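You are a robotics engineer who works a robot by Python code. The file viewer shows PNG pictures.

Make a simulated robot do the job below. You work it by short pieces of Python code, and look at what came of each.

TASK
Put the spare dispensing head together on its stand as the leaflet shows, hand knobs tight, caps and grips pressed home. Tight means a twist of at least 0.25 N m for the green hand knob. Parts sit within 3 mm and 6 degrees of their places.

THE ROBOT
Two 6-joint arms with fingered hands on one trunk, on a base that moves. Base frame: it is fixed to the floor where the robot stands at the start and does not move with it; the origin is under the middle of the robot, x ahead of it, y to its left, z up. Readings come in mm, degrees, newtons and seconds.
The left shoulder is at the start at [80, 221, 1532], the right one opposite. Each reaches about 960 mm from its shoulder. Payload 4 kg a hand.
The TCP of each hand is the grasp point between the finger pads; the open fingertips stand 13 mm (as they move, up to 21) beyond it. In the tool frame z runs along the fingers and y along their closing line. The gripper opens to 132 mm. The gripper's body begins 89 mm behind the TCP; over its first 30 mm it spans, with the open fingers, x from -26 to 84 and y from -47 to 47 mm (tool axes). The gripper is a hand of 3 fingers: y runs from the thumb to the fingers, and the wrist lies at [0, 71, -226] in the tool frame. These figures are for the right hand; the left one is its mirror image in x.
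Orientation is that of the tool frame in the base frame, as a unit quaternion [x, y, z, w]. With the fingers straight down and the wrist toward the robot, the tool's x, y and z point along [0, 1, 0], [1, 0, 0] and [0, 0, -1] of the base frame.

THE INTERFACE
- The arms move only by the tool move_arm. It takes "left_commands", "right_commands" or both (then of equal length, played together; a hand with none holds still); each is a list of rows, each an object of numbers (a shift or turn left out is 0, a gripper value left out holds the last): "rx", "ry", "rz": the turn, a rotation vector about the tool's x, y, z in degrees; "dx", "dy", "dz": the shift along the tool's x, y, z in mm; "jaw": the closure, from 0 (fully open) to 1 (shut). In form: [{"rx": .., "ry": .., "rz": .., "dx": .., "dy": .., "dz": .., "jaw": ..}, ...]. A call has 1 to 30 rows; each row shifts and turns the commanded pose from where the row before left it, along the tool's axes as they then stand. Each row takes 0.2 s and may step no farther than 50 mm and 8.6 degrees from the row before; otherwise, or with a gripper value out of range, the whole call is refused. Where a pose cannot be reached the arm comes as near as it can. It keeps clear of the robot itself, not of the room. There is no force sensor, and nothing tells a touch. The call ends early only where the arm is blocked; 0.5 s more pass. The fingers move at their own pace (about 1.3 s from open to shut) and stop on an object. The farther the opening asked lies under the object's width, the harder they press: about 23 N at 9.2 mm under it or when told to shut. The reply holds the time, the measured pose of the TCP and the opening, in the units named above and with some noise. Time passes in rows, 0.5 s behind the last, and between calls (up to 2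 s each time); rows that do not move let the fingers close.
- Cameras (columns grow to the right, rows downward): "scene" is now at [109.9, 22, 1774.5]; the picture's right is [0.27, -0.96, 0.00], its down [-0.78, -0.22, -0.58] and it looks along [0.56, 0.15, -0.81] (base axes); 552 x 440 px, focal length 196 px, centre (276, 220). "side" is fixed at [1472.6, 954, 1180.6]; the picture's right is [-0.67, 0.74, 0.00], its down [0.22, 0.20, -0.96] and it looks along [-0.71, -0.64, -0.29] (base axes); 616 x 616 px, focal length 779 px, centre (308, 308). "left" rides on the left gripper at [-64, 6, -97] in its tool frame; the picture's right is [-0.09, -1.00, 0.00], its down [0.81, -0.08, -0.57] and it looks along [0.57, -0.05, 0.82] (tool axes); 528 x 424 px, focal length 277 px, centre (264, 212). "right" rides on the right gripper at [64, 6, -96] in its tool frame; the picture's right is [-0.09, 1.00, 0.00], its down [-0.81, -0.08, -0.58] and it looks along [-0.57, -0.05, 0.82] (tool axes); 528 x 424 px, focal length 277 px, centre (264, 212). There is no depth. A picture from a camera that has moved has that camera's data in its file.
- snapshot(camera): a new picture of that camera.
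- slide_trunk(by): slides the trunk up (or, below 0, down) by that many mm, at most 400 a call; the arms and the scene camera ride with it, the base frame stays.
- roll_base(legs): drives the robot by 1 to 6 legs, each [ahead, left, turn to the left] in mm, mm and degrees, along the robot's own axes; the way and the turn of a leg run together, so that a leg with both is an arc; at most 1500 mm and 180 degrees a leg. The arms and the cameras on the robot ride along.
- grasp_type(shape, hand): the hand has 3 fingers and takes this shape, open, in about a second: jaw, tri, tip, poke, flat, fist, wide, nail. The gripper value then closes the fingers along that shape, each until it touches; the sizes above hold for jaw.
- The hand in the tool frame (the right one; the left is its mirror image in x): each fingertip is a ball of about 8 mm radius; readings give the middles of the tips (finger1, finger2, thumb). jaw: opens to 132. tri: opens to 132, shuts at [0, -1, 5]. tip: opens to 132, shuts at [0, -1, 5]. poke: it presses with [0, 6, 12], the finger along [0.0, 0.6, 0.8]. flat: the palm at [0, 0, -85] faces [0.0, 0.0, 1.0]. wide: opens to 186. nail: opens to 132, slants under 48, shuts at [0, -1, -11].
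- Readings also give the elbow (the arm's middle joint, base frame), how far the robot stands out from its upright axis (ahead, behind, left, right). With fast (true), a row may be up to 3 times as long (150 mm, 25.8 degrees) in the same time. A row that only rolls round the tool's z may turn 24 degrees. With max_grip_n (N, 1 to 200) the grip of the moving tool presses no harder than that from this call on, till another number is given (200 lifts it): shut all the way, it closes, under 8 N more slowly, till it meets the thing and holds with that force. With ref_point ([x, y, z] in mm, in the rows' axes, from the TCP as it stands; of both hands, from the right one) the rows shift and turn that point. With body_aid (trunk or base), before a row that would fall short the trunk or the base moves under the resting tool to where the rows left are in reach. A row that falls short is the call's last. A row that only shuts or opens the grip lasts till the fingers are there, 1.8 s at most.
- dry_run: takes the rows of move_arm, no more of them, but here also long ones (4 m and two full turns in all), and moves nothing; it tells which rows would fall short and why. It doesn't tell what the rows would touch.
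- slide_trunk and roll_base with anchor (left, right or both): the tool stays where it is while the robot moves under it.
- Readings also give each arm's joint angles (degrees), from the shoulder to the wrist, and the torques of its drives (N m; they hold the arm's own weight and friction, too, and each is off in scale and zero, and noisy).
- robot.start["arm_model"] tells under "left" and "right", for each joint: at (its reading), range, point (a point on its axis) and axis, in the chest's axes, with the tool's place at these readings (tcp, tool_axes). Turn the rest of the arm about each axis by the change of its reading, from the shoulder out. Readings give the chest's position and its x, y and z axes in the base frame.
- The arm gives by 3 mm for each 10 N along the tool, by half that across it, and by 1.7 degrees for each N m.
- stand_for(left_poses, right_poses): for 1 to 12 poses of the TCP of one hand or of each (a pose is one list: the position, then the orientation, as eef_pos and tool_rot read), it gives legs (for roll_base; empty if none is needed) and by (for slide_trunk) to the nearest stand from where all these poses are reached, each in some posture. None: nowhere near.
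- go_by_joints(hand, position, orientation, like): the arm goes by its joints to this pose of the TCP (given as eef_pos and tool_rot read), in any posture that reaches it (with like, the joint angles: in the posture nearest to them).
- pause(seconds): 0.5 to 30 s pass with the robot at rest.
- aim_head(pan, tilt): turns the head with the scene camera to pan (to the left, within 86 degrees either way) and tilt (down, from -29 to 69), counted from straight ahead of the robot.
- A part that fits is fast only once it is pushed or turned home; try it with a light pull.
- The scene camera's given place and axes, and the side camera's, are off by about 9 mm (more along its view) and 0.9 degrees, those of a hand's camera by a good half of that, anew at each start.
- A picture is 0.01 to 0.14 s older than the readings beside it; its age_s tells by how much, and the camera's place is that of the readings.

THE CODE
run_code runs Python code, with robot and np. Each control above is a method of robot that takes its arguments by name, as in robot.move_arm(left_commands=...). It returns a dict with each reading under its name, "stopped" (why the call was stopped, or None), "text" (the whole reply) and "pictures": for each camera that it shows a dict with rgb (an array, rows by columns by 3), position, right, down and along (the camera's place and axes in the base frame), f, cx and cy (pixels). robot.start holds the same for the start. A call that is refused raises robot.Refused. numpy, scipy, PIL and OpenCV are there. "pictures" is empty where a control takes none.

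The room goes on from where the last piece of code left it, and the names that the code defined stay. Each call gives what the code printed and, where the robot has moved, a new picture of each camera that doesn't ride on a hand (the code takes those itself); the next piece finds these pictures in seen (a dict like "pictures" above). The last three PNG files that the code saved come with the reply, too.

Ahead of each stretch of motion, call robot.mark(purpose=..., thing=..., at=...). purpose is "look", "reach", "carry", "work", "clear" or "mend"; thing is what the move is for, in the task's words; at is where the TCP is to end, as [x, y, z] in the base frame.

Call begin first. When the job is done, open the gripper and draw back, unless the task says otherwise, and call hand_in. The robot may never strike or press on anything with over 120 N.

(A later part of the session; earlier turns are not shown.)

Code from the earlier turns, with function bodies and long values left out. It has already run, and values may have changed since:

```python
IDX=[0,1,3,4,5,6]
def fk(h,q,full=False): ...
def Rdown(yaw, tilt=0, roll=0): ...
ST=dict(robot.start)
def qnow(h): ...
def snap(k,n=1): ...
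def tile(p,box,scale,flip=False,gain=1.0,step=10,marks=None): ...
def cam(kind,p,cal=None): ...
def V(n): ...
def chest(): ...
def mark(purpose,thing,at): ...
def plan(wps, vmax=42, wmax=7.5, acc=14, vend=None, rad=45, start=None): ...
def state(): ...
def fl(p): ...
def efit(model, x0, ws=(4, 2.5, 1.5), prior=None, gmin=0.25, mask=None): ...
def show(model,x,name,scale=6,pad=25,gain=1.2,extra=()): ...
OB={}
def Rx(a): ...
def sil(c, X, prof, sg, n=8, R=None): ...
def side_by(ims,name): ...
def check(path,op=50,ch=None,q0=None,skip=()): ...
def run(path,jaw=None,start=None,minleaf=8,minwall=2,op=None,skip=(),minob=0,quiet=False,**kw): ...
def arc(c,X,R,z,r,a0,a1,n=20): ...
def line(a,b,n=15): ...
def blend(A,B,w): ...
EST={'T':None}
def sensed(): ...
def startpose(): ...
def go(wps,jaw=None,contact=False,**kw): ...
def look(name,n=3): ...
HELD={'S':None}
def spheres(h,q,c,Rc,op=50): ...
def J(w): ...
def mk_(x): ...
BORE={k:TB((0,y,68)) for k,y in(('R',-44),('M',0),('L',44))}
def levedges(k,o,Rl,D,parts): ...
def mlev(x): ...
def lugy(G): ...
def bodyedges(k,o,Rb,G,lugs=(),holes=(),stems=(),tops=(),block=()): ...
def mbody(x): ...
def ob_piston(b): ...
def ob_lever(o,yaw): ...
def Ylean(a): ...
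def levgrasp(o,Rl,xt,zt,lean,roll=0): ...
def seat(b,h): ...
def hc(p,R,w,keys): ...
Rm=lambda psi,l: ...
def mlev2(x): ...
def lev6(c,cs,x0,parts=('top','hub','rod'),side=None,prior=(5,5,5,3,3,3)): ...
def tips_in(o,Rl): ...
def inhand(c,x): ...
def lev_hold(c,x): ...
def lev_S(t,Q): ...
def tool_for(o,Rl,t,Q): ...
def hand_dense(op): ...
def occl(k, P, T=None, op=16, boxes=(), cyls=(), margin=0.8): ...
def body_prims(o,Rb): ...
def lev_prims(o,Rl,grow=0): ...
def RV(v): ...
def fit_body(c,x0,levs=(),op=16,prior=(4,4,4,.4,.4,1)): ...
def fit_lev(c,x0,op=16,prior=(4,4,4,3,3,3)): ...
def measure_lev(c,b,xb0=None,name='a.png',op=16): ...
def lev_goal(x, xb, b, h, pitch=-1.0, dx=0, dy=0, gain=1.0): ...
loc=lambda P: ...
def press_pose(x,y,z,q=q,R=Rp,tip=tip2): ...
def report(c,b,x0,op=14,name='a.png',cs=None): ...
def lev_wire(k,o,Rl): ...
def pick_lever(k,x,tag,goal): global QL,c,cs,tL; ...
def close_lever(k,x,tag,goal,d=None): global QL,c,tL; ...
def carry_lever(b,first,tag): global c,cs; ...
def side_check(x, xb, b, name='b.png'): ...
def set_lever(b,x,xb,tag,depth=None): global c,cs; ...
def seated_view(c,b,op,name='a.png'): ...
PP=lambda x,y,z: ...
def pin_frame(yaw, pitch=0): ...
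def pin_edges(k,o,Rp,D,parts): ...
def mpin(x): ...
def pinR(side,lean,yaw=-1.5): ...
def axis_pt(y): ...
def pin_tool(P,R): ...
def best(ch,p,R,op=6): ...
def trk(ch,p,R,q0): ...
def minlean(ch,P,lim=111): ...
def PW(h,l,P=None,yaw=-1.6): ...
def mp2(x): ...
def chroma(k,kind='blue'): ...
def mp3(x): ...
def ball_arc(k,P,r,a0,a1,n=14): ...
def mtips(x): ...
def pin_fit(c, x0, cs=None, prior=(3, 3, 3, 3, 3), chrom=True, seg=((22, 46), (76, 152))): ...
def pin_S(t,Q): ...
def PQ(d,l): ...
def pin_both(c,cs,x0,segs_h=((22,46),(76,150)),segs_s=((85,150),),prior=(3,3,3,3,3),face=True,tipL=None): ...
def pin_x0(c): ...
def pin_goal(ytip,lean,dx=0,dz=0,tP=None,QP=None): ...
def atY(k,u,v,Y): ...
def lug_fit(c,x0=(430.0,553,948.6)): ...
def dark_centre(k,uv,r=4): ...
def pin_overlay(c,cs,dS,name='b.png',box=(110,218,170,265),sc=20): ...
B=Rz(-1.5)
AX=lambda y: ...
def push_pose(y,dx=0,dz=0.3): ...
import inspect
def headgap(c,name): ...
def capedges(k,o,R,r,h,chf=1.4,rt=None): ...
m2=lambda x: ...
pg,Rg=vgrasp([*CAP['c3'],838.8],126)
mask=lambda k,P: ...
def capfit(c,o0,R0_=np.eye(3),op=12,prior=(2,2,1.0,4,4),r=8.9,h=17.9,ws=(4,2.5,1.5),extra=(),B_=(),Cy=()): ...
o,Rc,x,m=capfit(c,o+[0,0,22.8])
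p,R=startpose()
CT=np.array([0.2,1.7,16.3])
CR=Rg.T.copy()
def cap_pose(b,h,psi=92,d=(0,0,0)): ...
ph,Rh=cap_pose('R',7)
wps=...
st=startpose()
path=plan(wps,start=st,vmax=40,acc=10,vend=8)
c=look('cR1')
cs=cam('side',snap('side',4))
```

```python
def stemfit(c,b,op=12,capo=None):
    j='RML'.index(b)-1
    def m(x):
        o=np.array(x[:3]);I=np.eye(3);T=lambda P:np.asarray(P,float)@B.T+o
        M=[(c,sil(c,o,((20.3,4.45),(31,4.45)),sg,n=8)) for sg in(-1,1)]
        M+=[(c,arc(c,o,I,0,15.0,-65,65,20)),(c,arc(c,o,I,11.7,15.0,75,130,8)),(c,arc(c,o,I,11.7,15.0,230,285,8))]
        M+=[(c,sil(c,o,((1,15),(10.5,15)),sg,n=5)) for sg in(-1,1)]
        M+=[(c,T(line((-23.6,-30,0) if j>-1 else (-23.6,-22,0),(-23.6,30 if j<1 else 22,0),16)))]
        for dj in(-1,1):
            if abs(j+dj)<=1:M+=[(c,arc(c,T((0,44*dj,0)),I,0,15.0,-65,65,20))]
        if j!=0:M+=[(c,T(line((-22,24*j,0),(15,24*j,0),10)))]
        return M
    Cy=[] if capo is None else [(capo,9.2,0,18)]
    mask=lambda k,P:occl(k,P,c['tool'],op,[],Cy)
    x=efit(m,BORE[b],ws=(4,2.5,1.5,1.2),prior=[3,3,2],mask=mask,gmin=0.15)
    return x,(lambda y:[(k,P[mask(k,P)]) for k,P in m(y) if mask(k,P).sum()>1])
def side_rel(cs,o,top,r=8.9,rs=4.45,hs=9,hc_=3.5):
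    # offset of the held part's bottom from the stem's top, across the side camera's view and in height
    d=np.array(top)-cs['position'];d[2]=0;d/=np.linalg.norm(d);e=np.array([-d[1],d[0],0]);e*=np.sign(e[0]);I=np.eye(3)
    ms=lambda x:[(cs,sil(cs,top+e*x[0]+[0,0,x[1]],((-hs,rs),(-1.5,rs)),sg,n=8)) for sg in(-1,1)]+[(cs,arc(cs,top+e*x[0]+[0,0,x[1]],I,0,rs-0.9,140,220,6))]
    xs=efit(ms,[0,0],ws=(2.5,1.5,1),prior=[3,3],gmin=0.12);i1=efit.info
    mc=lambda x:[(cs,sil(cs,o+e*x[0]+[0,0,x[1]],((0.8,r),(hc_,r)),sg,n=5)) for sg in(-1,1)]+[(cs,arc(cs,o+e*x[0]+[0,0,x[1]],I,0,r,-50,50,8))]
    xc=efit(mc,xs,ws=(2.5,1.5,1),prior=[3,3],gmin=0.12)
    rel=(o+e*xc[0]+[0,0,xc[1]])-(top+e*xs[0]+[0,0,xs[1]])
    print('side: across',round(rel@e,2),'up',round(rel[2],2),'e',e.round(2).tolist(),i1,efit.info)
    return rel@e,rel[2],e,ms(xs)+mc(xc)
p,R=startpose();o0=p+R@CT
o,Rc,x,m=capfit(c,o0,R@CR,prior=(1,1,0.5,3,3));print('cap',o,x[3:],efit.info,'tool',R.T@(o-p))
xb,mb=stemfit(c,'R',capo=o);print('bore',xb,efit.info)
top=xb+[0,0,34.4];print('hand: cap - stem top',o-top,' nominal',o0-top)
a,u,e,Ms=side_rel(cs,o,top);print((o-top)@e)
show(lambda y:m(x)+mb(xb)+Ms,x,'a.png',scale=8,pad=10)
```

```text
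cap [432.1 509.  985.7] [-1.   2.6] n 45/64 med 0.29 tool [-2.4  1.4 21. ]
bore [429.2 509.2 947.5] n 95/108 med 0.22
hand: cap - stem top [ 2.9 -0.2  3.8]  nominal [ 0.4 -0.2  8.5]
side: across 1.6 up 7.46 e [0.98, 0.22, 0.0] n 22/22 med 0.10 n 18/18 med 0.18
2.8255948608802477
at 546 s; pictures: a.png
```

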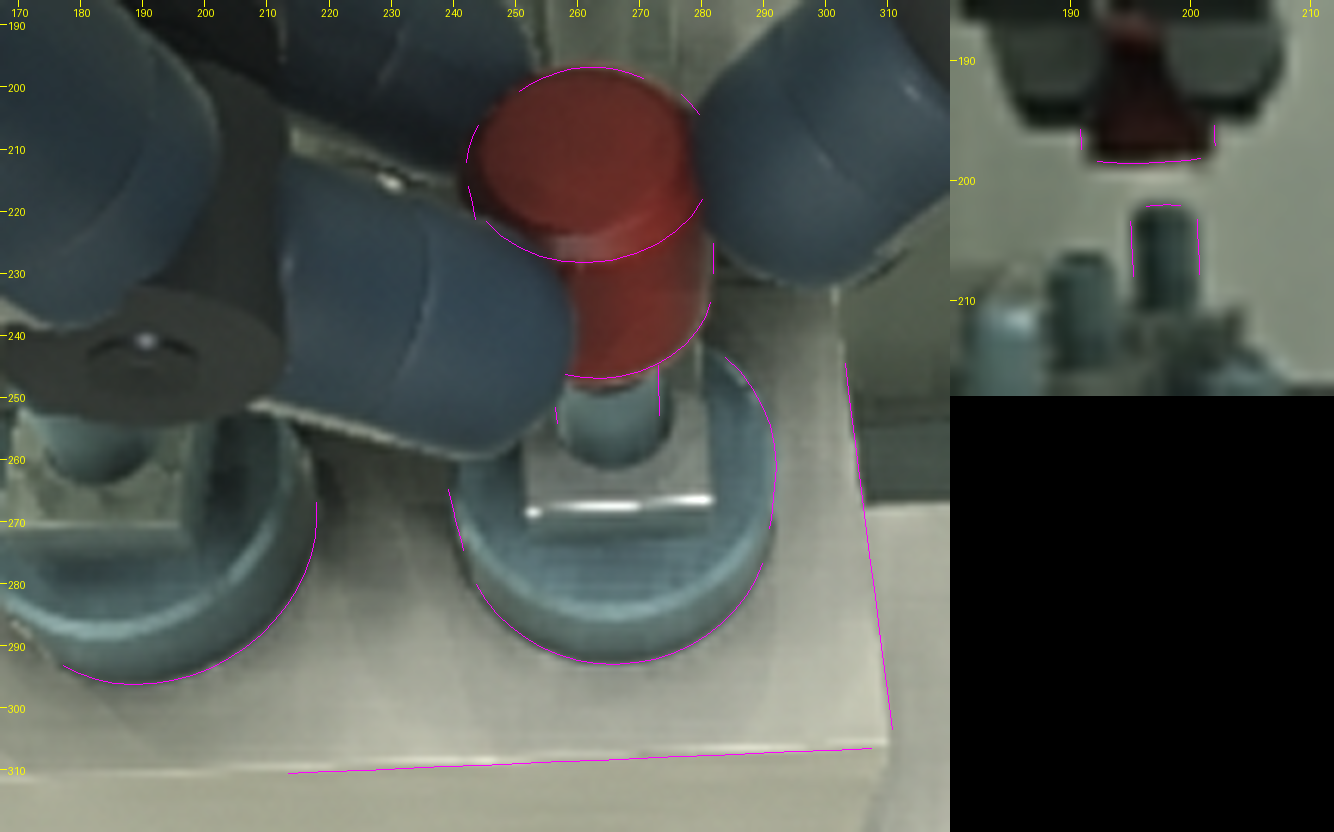

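```python
CT=np.array([-0.2,1.6,17.0])
p,R=startpose()
r=go([(p+[-1.2,0.25,-5.0],R)],vmax=4,op=13,contact=True)
def capmeas(name,b):
    c=look(name);cs=cam('side',snap('side',5));p,R=startpose();o0=p+R@CT
    o,Rc,x,m=capfit(c,o0,R@CR,prior=(1,1,0.05,3,3),r=8.7,h=17.6);print('cap tilt',x[3:],efit.info,'tool',R.T@(o-p))
    xb,mb=stemfit(c,b,capo=o);print('bore',xb,efit.info)
    top=xb+[0,0,34.4];print('hand: cap - stem top',o-top,' nominal',o0-top)
    a,u,e,Ms=side_rel(cs,o,top,r=8.7)
    show(lambda y:m(x)+mb(xb)+Ms,x,'a.png',scale=8,pad=10);return c,cs,o,top
c,cs,o,top=capmeas('cR2','R')
```

```text
{'n': 2, 'err': 0.0, 'margin': 12, 'wall': 29, 'leaf': 75, 'q': array([  95.,   36.,   61.,  -35.,  -82., -111.]), 'near': {'pR': 2.4}}
tcp [ 426.8  508.1 1002.2] yaw/tilt/roll [91.9  0.1  1.8] w 12.3 tips [[12.5, 12.4, 4.5], [-12.4, 13.8, 4.3], [-0.1, -13.9, 3.2]] err [-1.8  1.   0.6] [-0.  -0.1 -0. ]
sensed - aim [-1.2  0.5  0. ]
cap tilt [-3.   0.3] n 49/64 med 0.30 tool [-0.2  1.6 17. ]
bore [430.3 509.4 946.9] n 82/108 med 0.34
hand: cap - stem top [-1.5 -0.2  3.4]  nominal [-1.5 -0.2  3.4]
side: across -0.5 up 3.36 e [0.98, 0.22, 0.0] n 22/22 med 0.28 n 18/18 med 0.28
at 547 s; pictures: scene, side, a.png
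```

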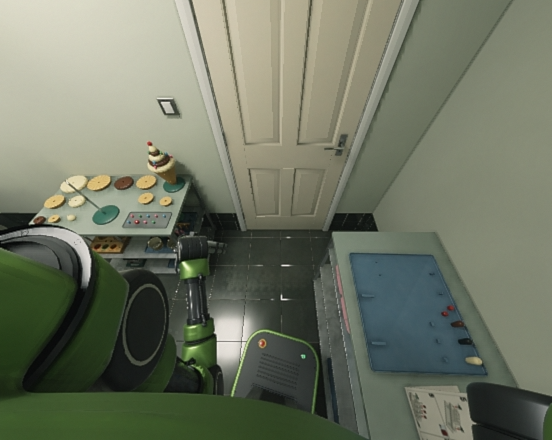

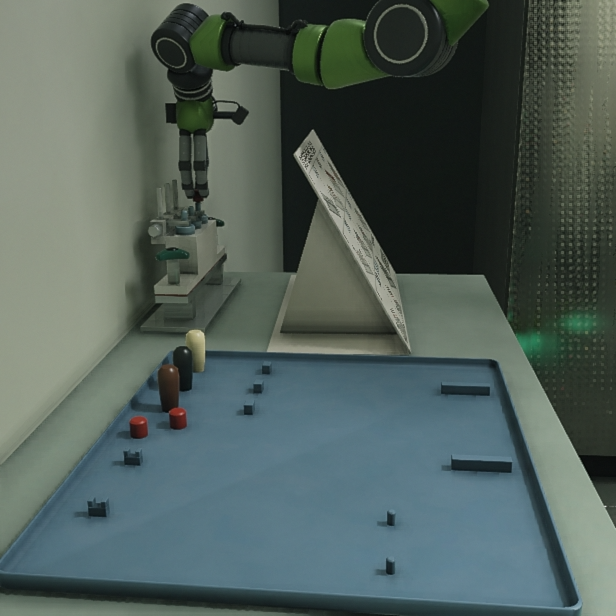

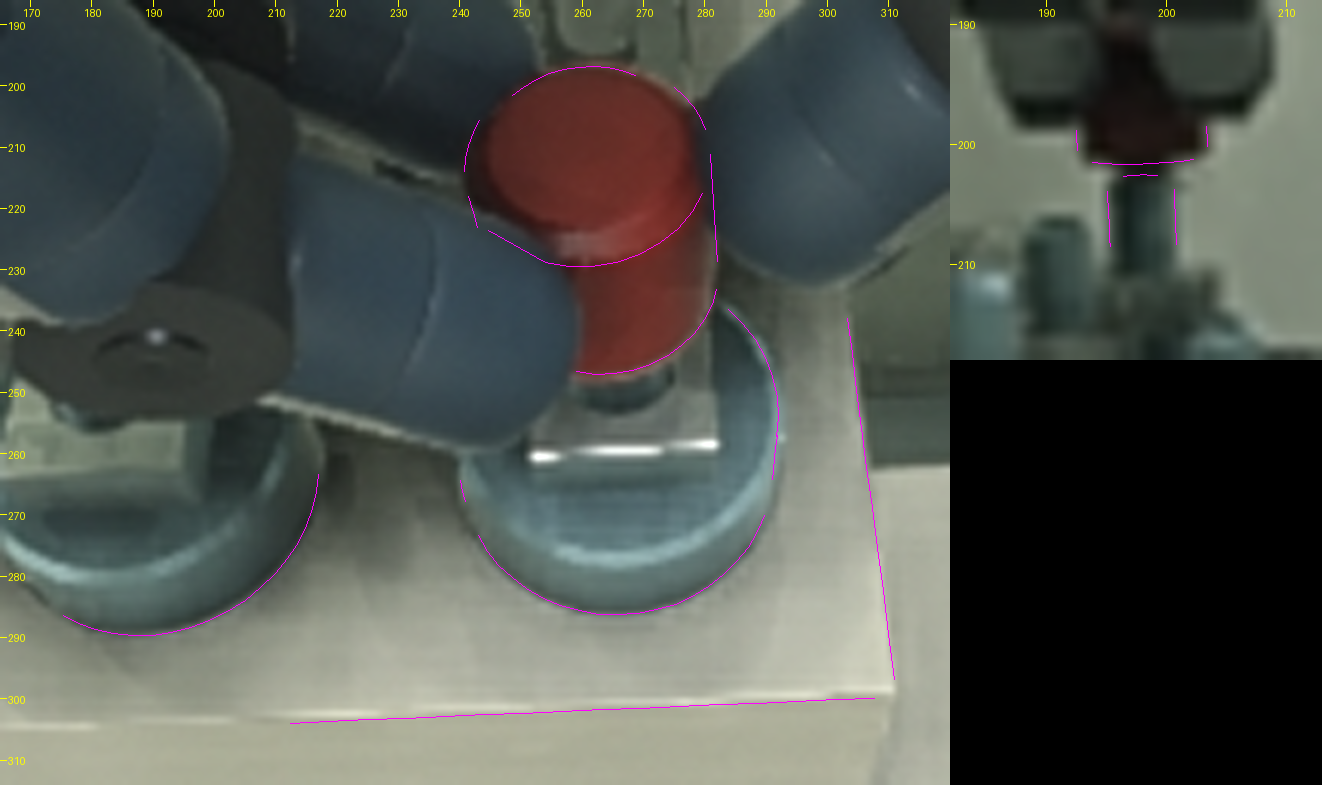

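```python
p,R=startpose();tq0=np.array(ST['right_joint torques'])
mark('work','red cap',p+[0.8,0.1,-11])
r=go([(p+[0.8,0.15,-2.0],R),(p+[0.8,0.15,-11],R)],vmax=5,op=13,contact=True,minob=-12,rad=1)
print(tq0,np.array(ST['right_joint torques']))
c=look('cR3');cs=cam('side',snap('side',5))
side_by([tile(fl(c),(200,170,320,300),6,gain=1.3,step=20),tile(cs,(170,175,225,235),13,gain=1.3)],'a.png')
```

```text
{'n': 3, 'err': 0.0, 'margin': 12, 'wall': 29, 'leaf': 71, 'q': array([  95.,   36.,   59.,  -36.,  -81., -110.]), 'near': {'pR': -8.6, 'pM': 8.8, 'lvR': 5.3, 'lvM': 11.9}}
tcp [428.6 507.7 991.4] yaw/tilt/roll [92.   0.2  1.9] w 12.3 tips [[12.5, 12.4, 4.5], [-12.4, 13.8, 4.3], [-0.1, -13.9, 3.2]] err [-0.8  0.5  0.8] [ 0.  -0.2  0.1]
sensed - aim [-1.   0.1  1.3]
[ 0.2 21.  -0.2  7.7 -0.4  0.3  0.1] [ 0.1 21.9  0.   7.2 -0.4  0.3  0.1]
at 548 s; pictures: scene, side, a.png
```

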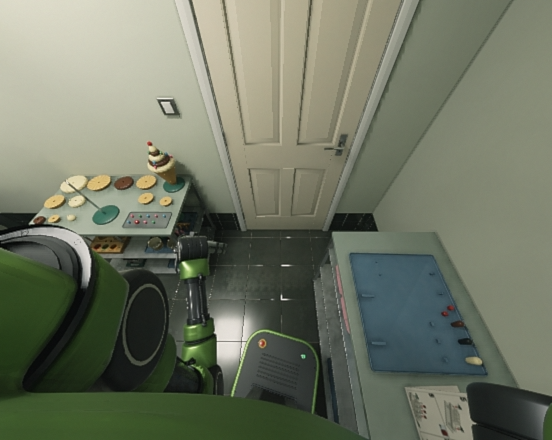

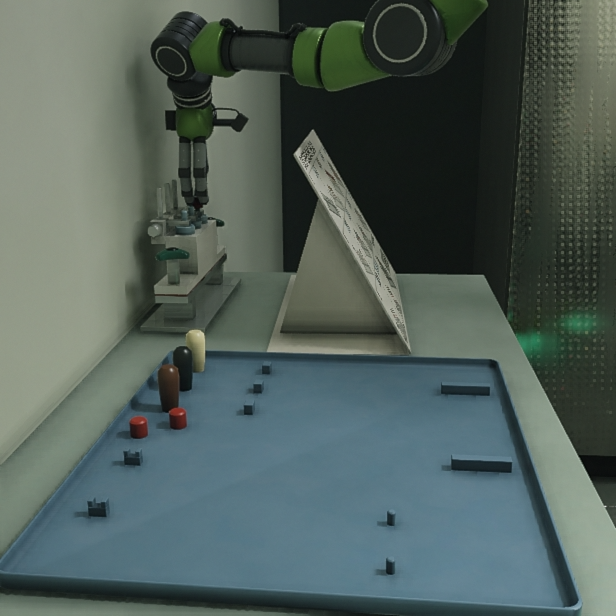

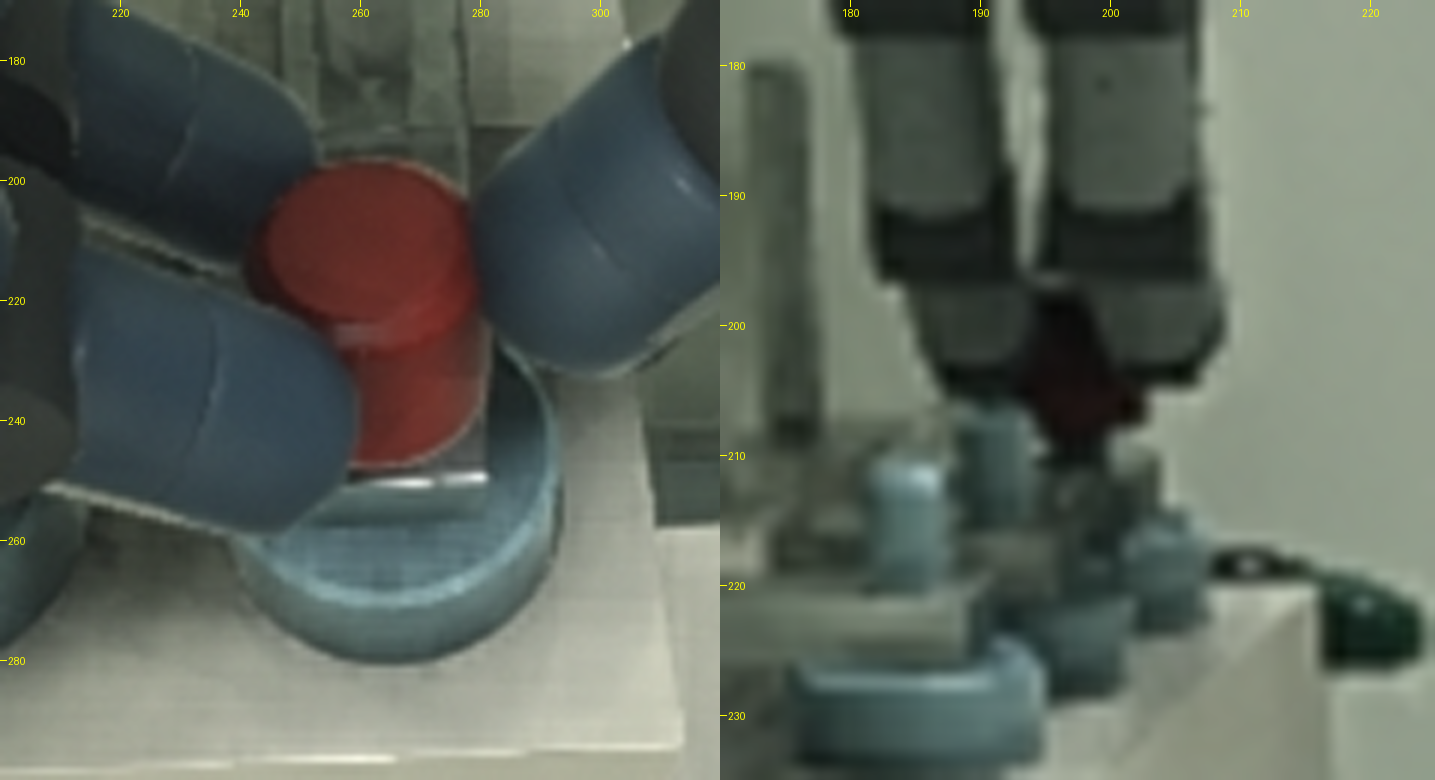

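```python
p,R=startpose()
mark('work','red cap',p+[0,0,-6])
r=go([(p+[0.2,0,-6],R)],vmax=4,op=13,contact=True,minob=-20,rad=1)
print(np.array(ST['right_joint torques']))
c=look('cR4');cs=cam('side',snap('side',5))
side_by([tile(fl(c),(200,170,320,300),6,gain=1.3,step=20),tile(cs,(170,175,225,235),13,gain=1.3)],'a.png')
```

```text
{'n': 2, 'err': 0.0, 'margin': 12, 'wall': 28, 'leaf': 69, 'q': array([  95.,   36.,   58.,  -36.,  -80., -110.]), 'near': {'body': 9.5, 'pR': -12.9, 'pM': 5.0, 'lvR': -0.7, 'lvM': 11.7}}
tcp [428.3 508.5 985.6] yaw/tilt/roll [91.9  0.1  1.8] w 12.3 tips [[12.5, 12.4, 4.5], [-12.4, 13.8, 4.3], [-0.1, -13.9, 3.2]] err [-1.4  1.3  1. ] [-0.  -0.1 -0. ]
sensed - aim [-0.9  1.1  1.8]
[-0.5 20.5 -0.2  6.6 -0.3  0.3  0.1]
at 549 s; pictures: scene, side, a.png
```

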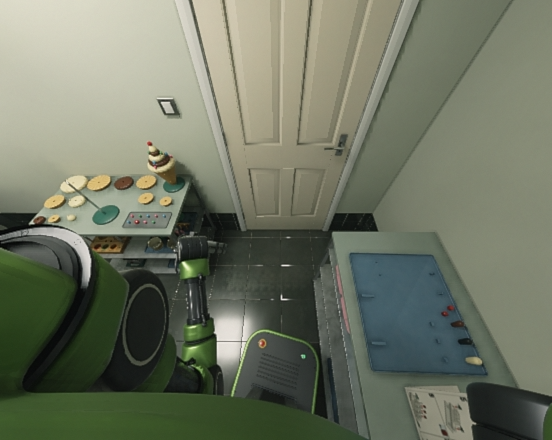

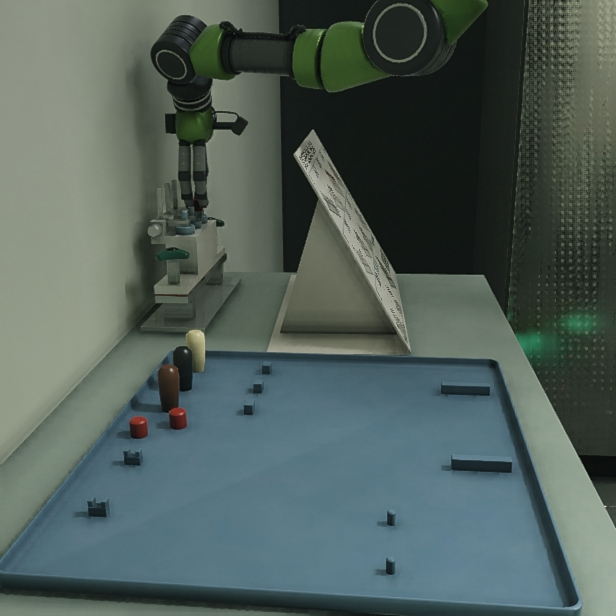

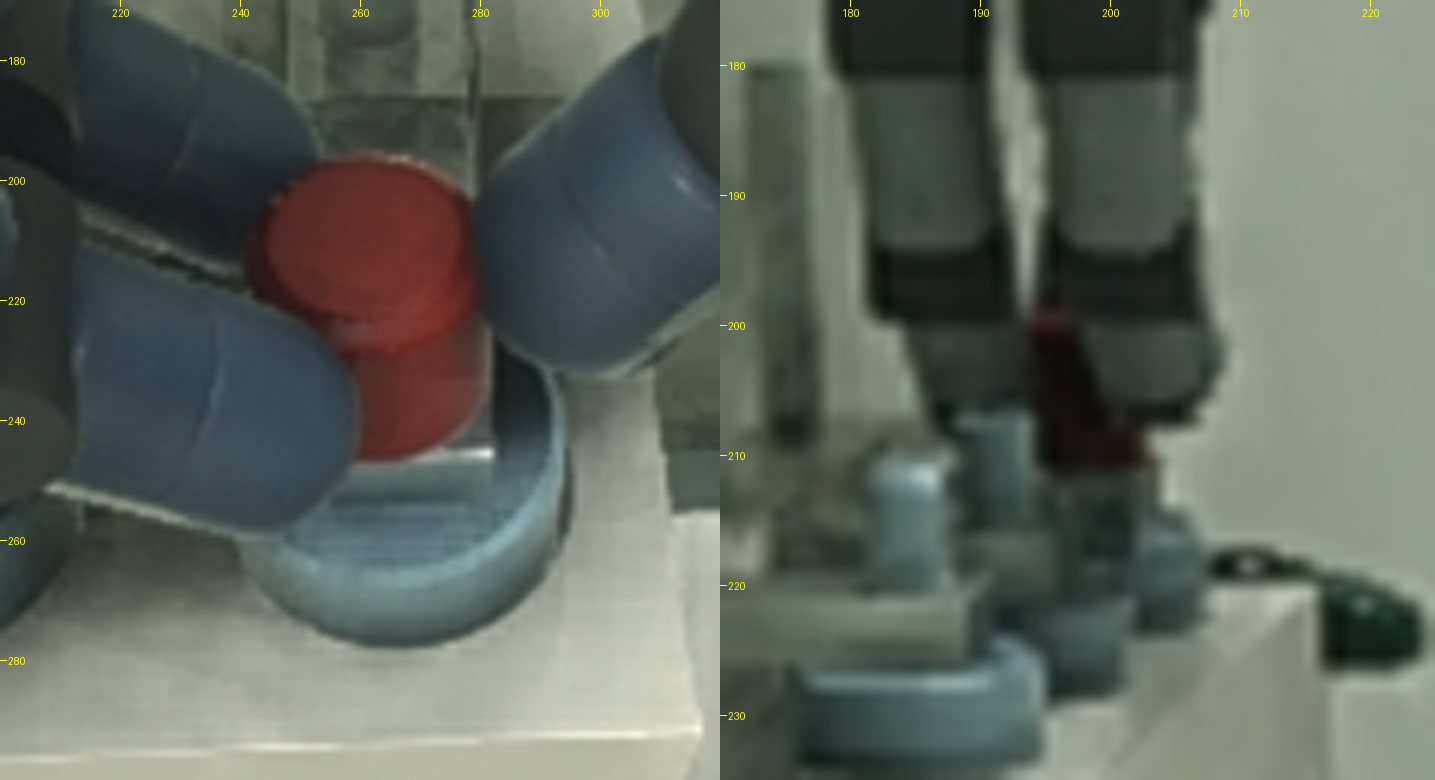

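```python
EST['T']=blend(startpose(),sensed(),0.7);HELD['S']=None
p,R=startpose();ocap=p+R@(CT-[0,0,0.5]);print('cap bottom',ocap,'top',ocap[2]+17.6)
THUMB=np.array([0.3,-3.5,11.4])
def thumb_pose(pt,R):return np.array(pt,float)-R@THUMB,R
p1=p+[0,0,18];p2,_=thumb_pose(ocap+[0,0,17.6+4.5],R);print(p,p1,p2)
mark('work','red cap',thumb_pose(ocap+[0,0,17.6],R)[0])
path=[(p,R),(p+[0,0,7],R),(p1,R),(p2,R)]
r=run(path,[J(19),J(19),J(19),1.0],start=(p,R),op=19,minob=-20,max_grip_n=200);EST['T']=(p2,R)
c=look('cR5');cs=cam('side',snap('side',5));print(np.array(ST['right_joint torques']),sensed()[0]-p2)
side_by([tile(fl(c),(200,170,320,300),6,gain=1.3,step=20),tile(cs,(170,175,225,235),13,gain=1.3)],'a.png')
```

```text
cap bottom [429.2 510.1 969.4] top 987.0363841935621
[429.  508.  985.9] [ 429.   508.  1003.9] [ 429.3  513.3 1003. ]
{'n': 4, 'err': 0.0, 'margin': 12, 'wall': 29, 'leaf': 69, 'q': array([  94.,   35.,   62.,  -35.,  -83., -111.]), 'near': {'body': 10.9, 'pR': 5.8, 'pM': 3.8, 'lvR': 7.3}}
tcp [ 429.2  512.1 1002.1] yaw/tilt/roll [91.9  0.1  1.8] w 0.0 tips [[12.1, 8.3, 4.8], [-11.6, 8.2, 5.8], [-0.5, -7.9, 4.9]] err [-0.1 -1.1 -0.9] [-0. -0. -0.]
[-0.3 20.8 -0.2  7.1 -0.5  0.2  0.1] [-0.2 -0.7 -0.8]
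at 550 s; pictures: scene, side, a.png
```

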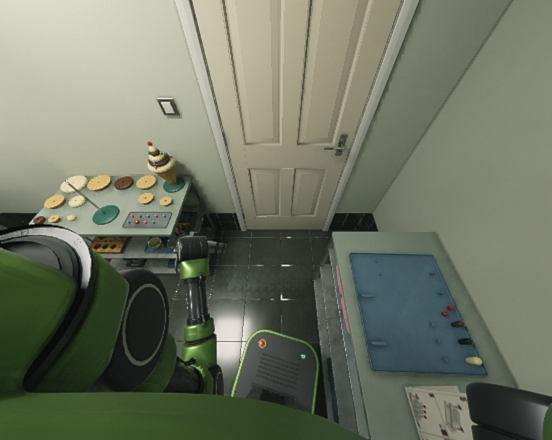

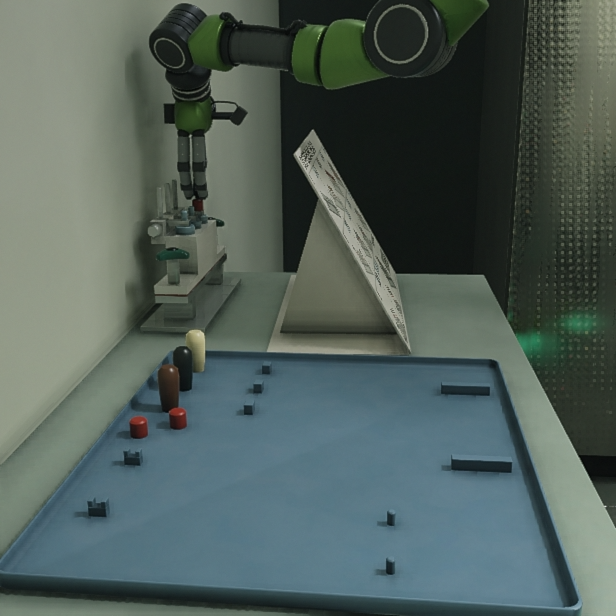

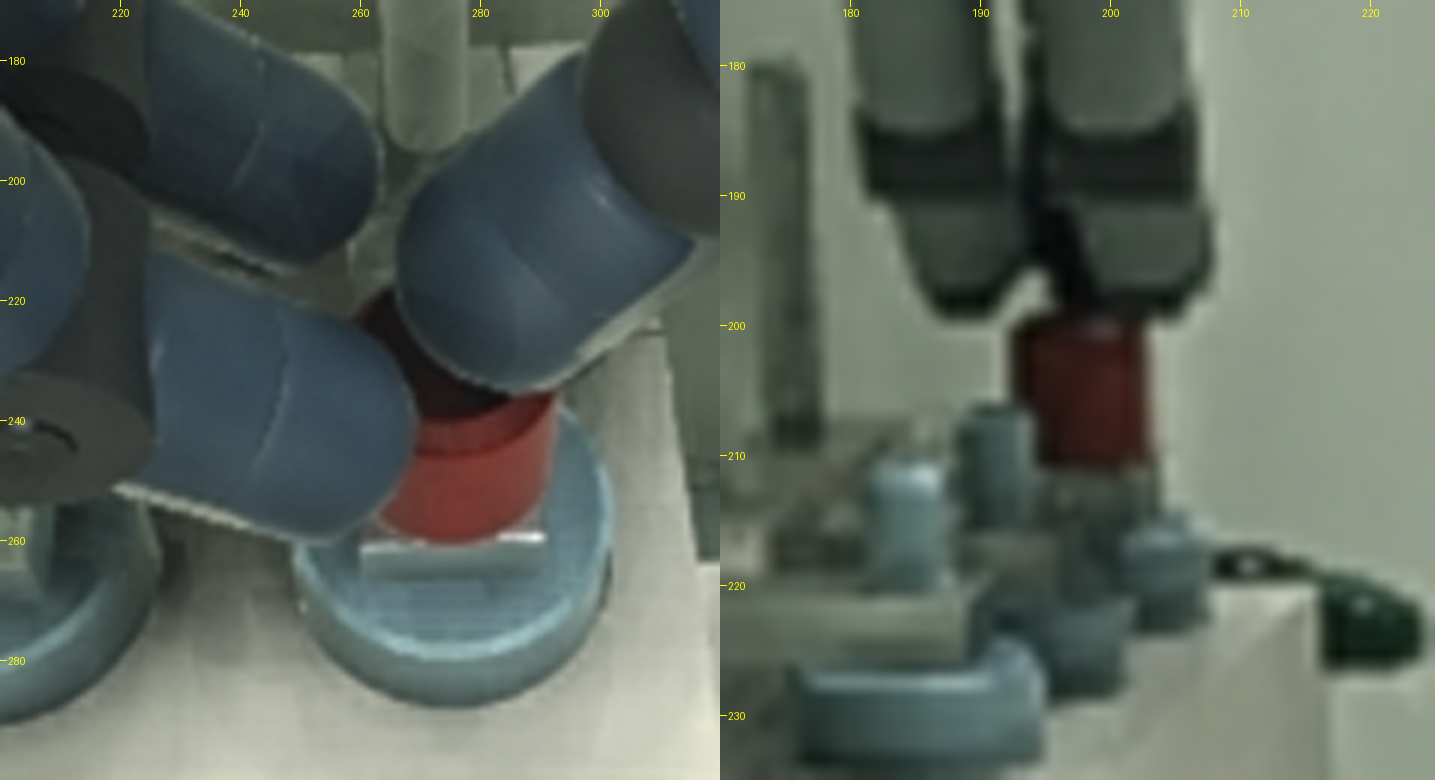

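```python
r_=robot.snapshot(camera='right');print([k for k in r_ if k!='pictures'][:30]);print(r_.get('right_fingertips'),r_['text'][:600])
c=look('cR5b');side_by([tile(fl(V(n)),(200,170,320,300),6,gain=1.3,step=20) for n in('cR5','cR5b')],'a.png')
```

```text
['stopped', 'text', 'taken']
None taken
at 550 s; pictures: a.png
```

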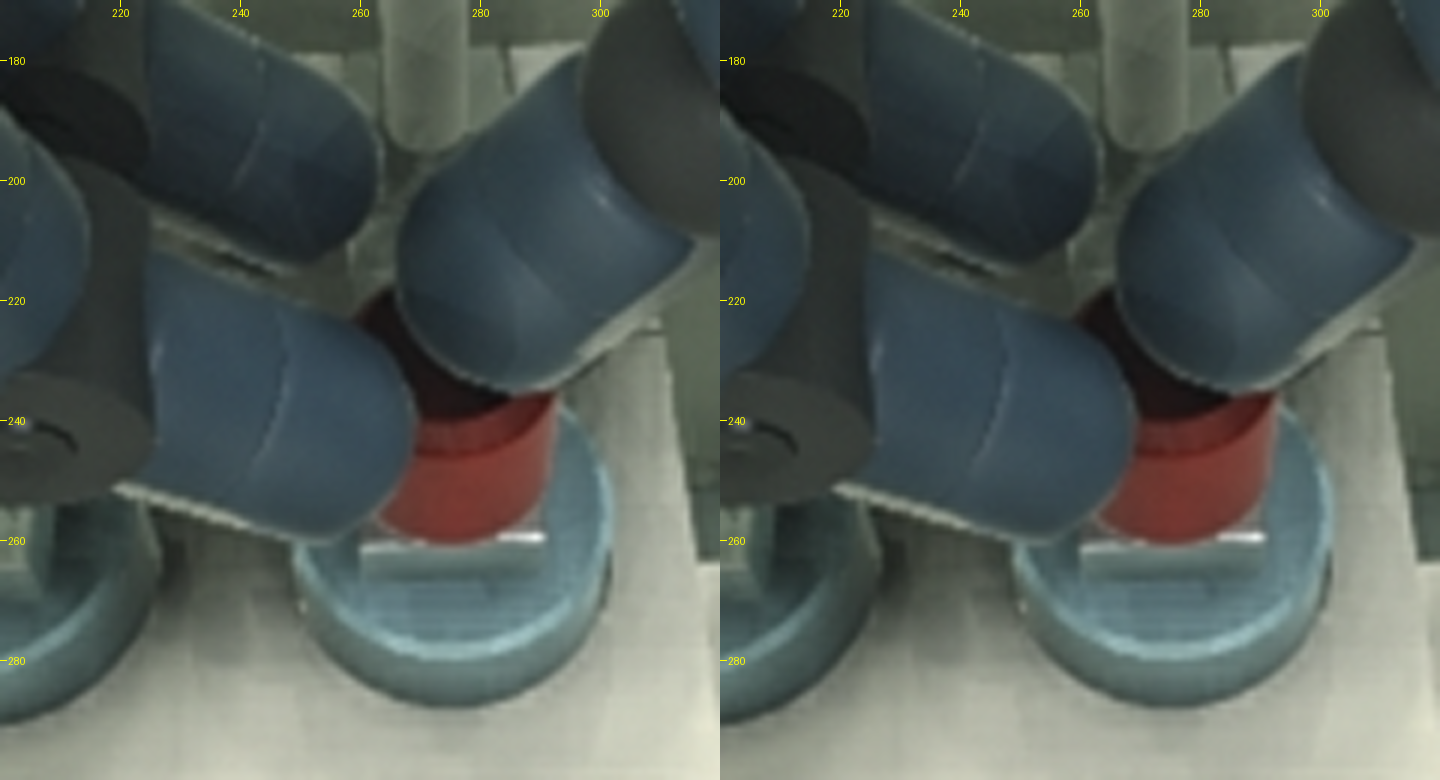

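```python
p,R=startpose();tq0=np.array(ST['right_joint torques']);cs0=cs
def force(tq0):
    q=qnow('right');c_,Rc=chest();Jm=[]
    p0=fk('right',q)[0]
    for i in range(6):
        d=q.copy();d[i]+=0.01;Jm.append(Rc@(fk('right',d)[0]-p0)/np.radians(0.01)/1000)
    Jm=np.array(Jm);dt=(np.array(ST['right_joint torques'])-tq0)[IDX]
    return -np.linalg.lstsq(Jm/np.array([.5,.9,.4,.15,.12,.1])[:,None],dt/np.array([.5,.9,.4,.15,.12,.1]),rcond=None)[0]
r=go([(p+[0,2.5,-1],R),(p+[0,2.5,-10],R)],vmax=5,op=0,contact=True,minob=-20,rad=1)
print(np.array(ST['right_joint torques']),'force on hand',force(tq0))
c=look('cR6');cs=cam('side',snap('side',5))
side_by([tile(fl(c),(200,170,320,300),5,gain=1.3,step=20)]+[tile(k,(180,185,215,225),14,gain=1.3) for k in(cs0,cs)],'a.png')
```

```text
{'n': 3, 'err': 0.0, 'margin': 13, 'wall': 29, 'leaf': 71, 'q': array([  94.,   35.,   61.,  -36.,  -82., -110.]), 'near': {'pR': -2.6, 'pM': 8.3, 'lvR': 11.3, 'lvM': 11.5}}
tcp [429.4 515.6 997.1] yaw/tilt/roll [92.2  0.3  1.7] w 0.0 tips [[12.0, 3.1, 4.2], [-12.5, 3.1, 3.8], [0.3, 0.5, 1.0]] err [ 0.  -0.2  4.1] [-0.2 -0.2  0.2]
sensed - aim [ 0.1 -1.2  3.8]
[-0.3 15.9 -0.2  4.2  0.3  0.1  0.2] force on hand [-0.8 -0.5  8.5]
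at 552 s; pictures: scene, side, a.png
```

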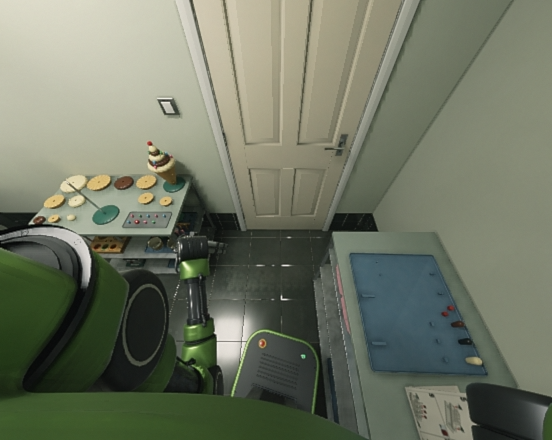

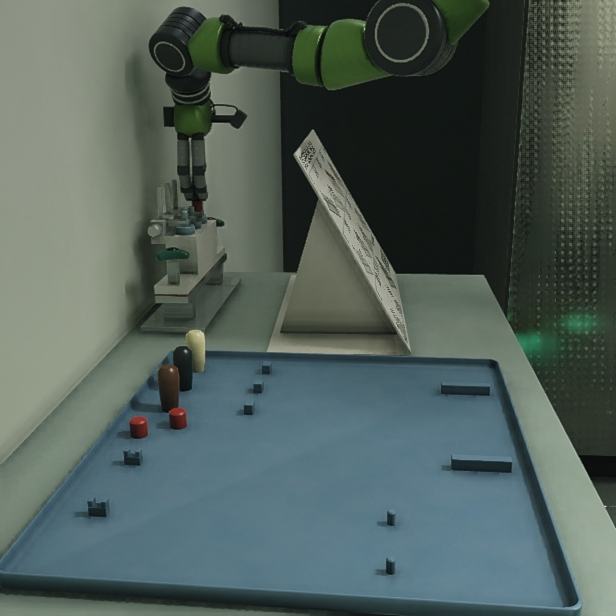

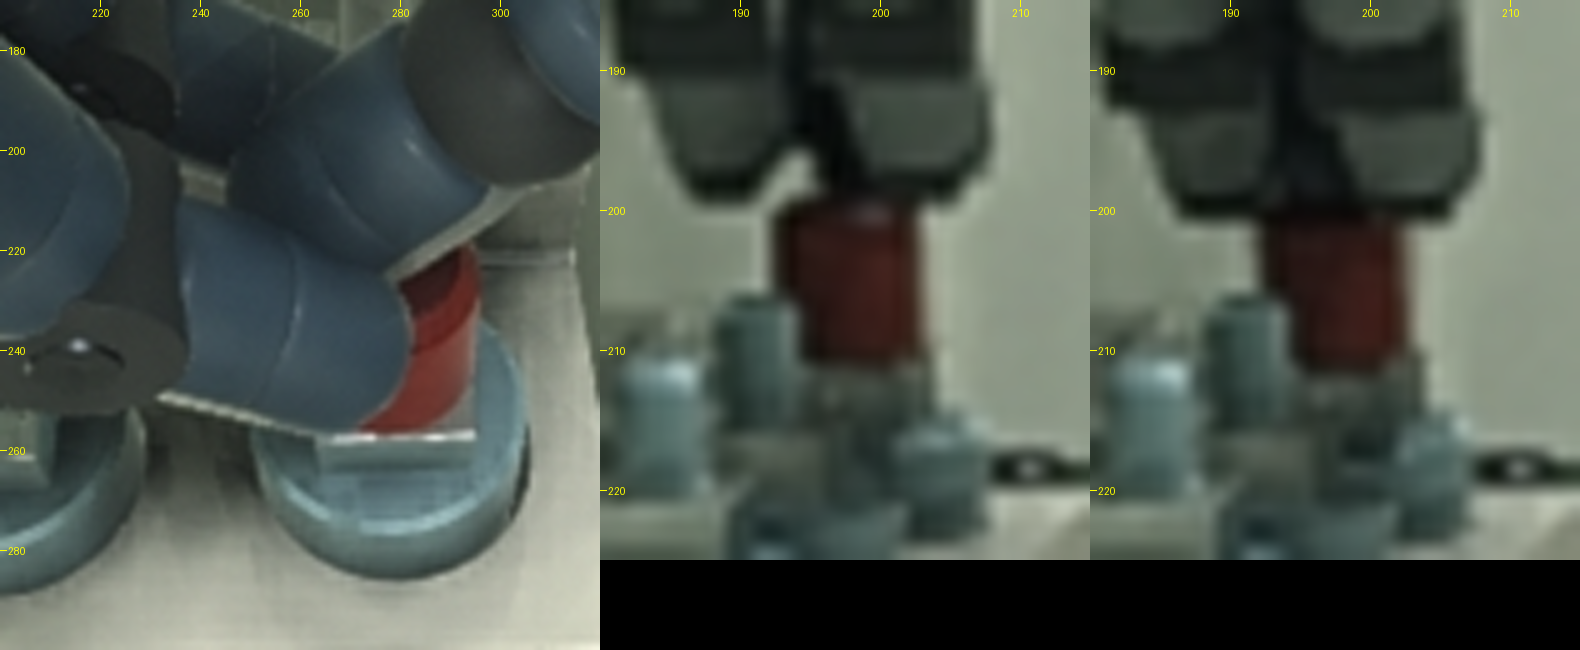

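```python
p,R=startpose();cs1=cs
r=go([(p+[0,-4,-1.5],R),(p+[0,-4,-6],R)],vmax=4,op=0,contact=True,minob=-25,rad=1)
print(np.array(ST['right_joint torques']),'force on hand',force(tq0))
c=look('cR7');cs=cam('side',snap('side',5))
side_by([tile(fl(c),(200,170,320,300),5,gain=1.3,step=20)]+[tile(k,(180,185,215,225),14,gain=1.3) for k in(cs1,cs)],'a.png')
```

```text
{'n': 3, 'err': 0.0, 'margin': 13, 'wall': 29, 'leaf': 70, 'q': array([  94.,   36.,   59.,  -36.,  -81., -110.]), 'near': {'body': 10.8, 'pR': -7.4, 'pM': 6.2, 'lvR': 5.3, 'lvM': 11.7}}
tcp [428.9 513.  996.8] yaw/tilt/roll [92.1  0.5  1.7] w 0.0 tips [[12.3, 5.2, 4.6], [-12.2, 5.2, 4.4], [-0.1, 2.7, 0.2]] err [-0.5  1.2  9.8] [-0.2 -0.5  0.1]
sensed - aim [-0.1  0.5  9.9]
[ 0.6 10.3 -0.2  1.3  0.5  0.1  0.2] force on hand [-1.2  1.3 17.5]
at 553 s; pictures: scene, side, a.png
```

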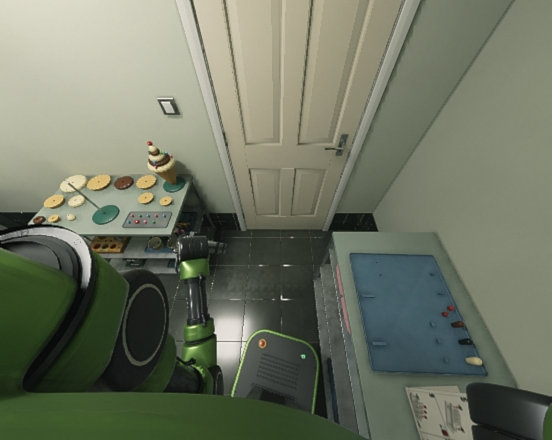

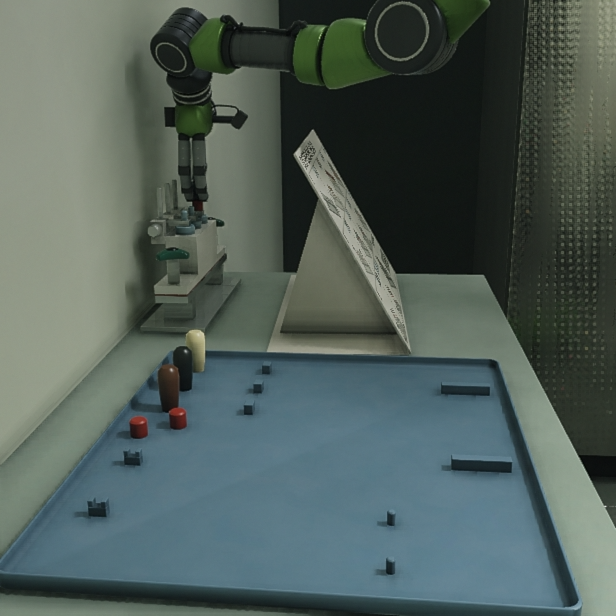

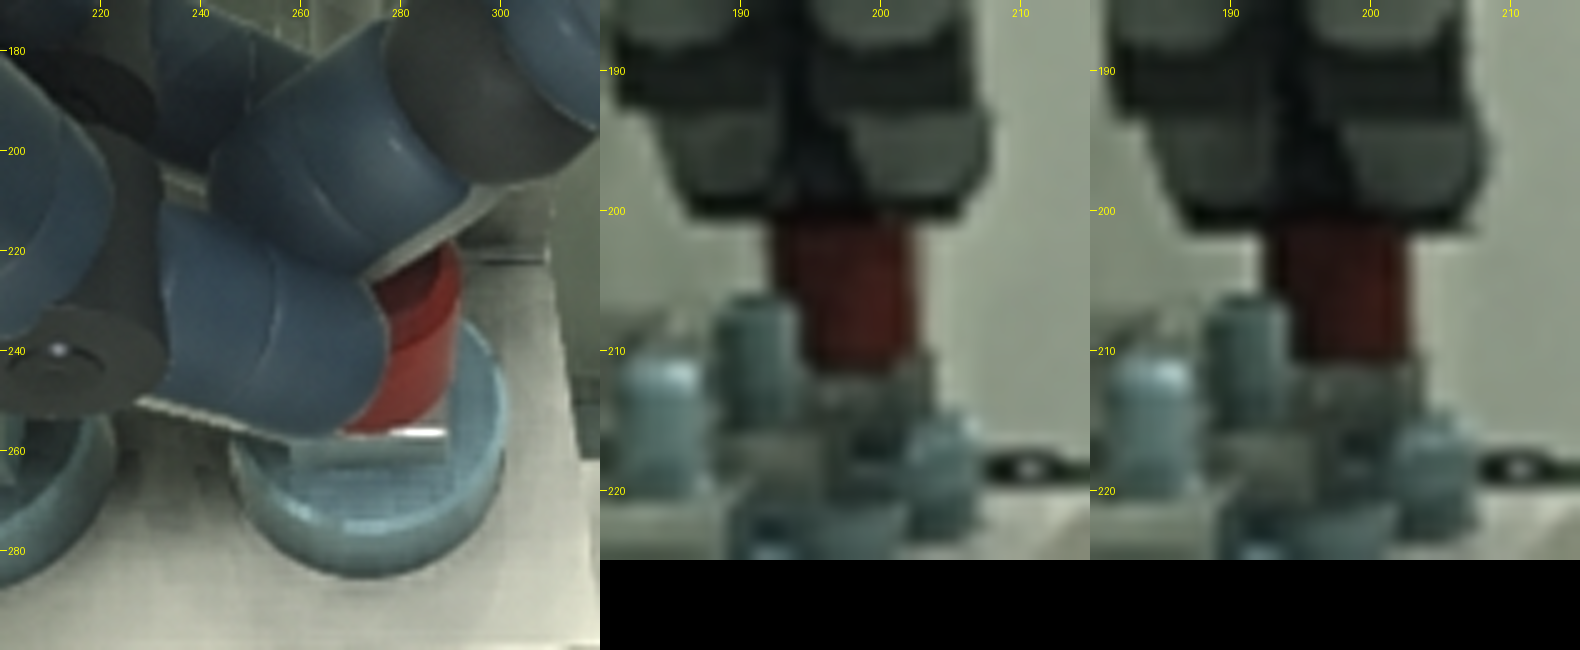

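```python
p,R=startpose();cs2=cs
r=go([(p+[0,-0.5,-8],R)],vmax=4,op=0,contact=True,minob=-35,rad=1)
print(np.array(ST['right_joint torques']),'force on hand',force(tq0))
c=look('cR8');cs=cam('side',snap('side',8))
side_by([tile(fl(c),(200,170,320,300),5,gain=1.3,step=20)]+[tile(k,(180,185,215,225),14,gain=1.3) for k in(cs2,cs)],'a.png')
```

```text
{'n': 3, 'err': 0.0, 'margin': 13, 'wall': 29, 'leaf': 69, 'q': array([  94.,   36.,   56.,  -36.,  -79., -108.]), 'near': {'body': 7.1, 'pR': -7.3, 'pM': 4.0, 'lvR': -2.7, 'lvM': 6.4}}
tcp [429.5 511.4 992.5] yaw/tilt/roll [92.1  0.8  1.8] w 0.0 tips [[12.3, 3.0, 3.7], [-12.1, 3.7, 4.2], [-0.7, 4.8, -2.7]] err [ 0.2  0.1 13.5] [-0.1 -0.7  0.1]
sensed - aim [ 0.4  0.7 13.2]
[ 2.2  7.8 -0.1 -1.   0.   0.3  0.1] force on hand [-1.7  5.  24. ]
at 554 s; pictures: scene, side, a.png
```

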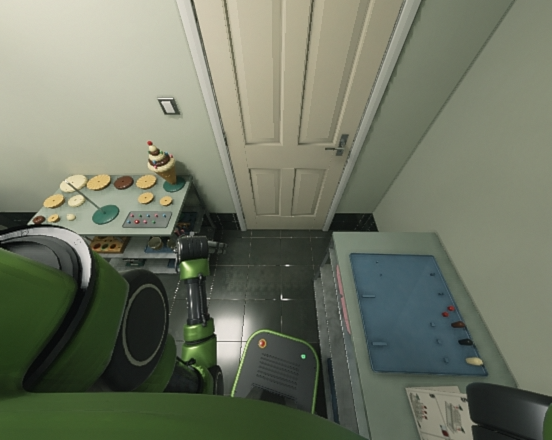

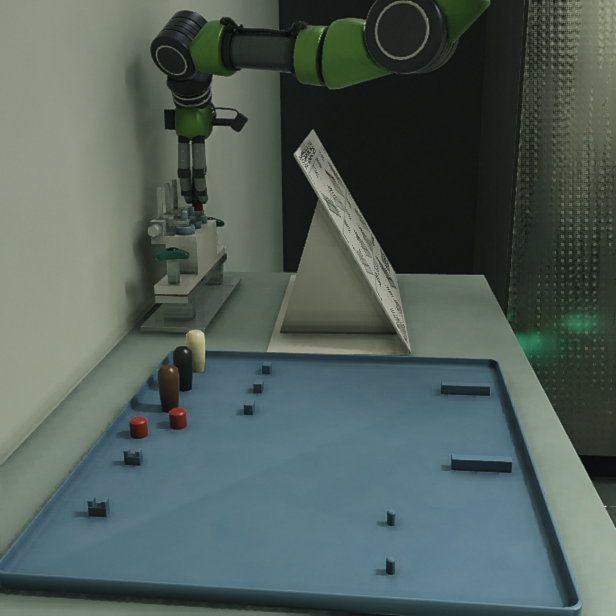

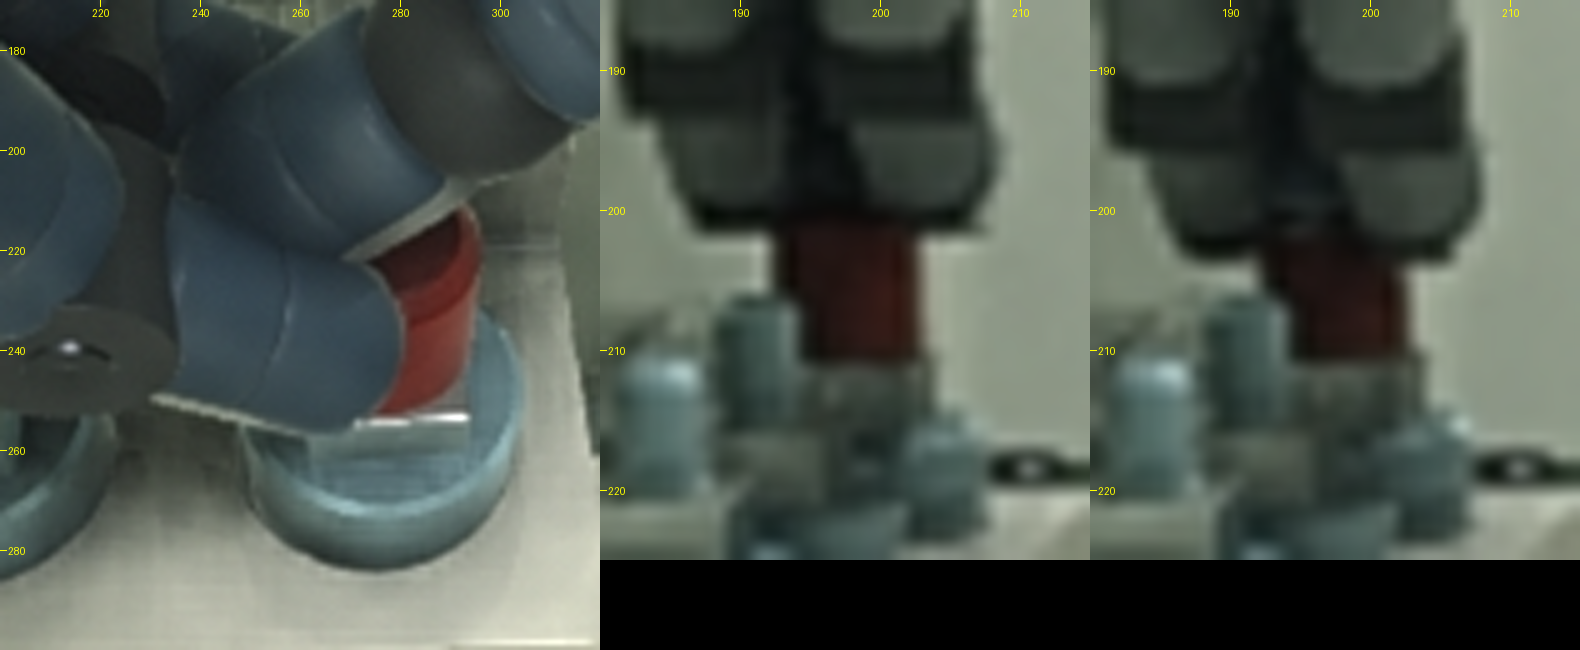

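```python
def subedge(v):
    g=np.abs(np.diff(v));i=g.argmax();lo,hi=max(0,i-1),min(len(g),i+2);return (g[lo:hi]*np.arange(lo,hi)).sum()/g[lo:hi].sum()+1
for nm,k in(('free',cs0),('9N',cs1),('18N',cs2),('24N',cs)):
    im=k['rgb'].astype(float);g=im[...,1]
    L=[round(188+subedge(g[r,188:196]),2) for r in(203,204,205)];Rr=[round(199+subedge(g[r,199:207]),2) for r in(204,206,208)]
    red=im[...,0]-im[...,1];Bt=[round(207+subedge(red[207:216,u]),2) for u in(195,197,199,201)]
    print(nm,'left',L,'right',Rr,'bottom',Bt)
side_by([tile(fl(V(n)),(245,205,310,290),6,gain=1.5,step=20) for n in('cR5','cR6','cR7','cR8')],'a.png')
```

```text
free left [np.float64(192.25), np.float64(192.28), np.float64(192.32)] right [np.float64(202.99), np.float64(203.05), np.float64(203.12)] bottom [np.float64(210.92), np.float64(210.9), np.float64(210.96), np.float64(210.91)]
9N left [np.float64(191.99), np.float64(192.04), np.float64(192.09)] right [np.float64(202.82), np.float64(202.87), np.float64(202.86)] bottom [np.float64(210.36), np.float64(211.14), np.float64(211.08), np.float64(210.92)]
18N left [np.float64(192.25), np.float64(192.26), np.float64(192.3)] right [np.float64(202.87), np.float64(202.89), np.float64(203.03)] bottom [np.float64(210.9), np.float64(210.94), np.float64(210.33), np.float64(210.26)]
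24N left [np.float64(192.1), np.float64(192.05), np.float64(192.21)] right [np.float64(202.57), np.float64(202.69), np.float64(202.76)] bottom [np.float64(210.9), np.float64(210.38), np.float64(210.82), np.float64(210.27)]
at 554 s; pictures: a.png
```

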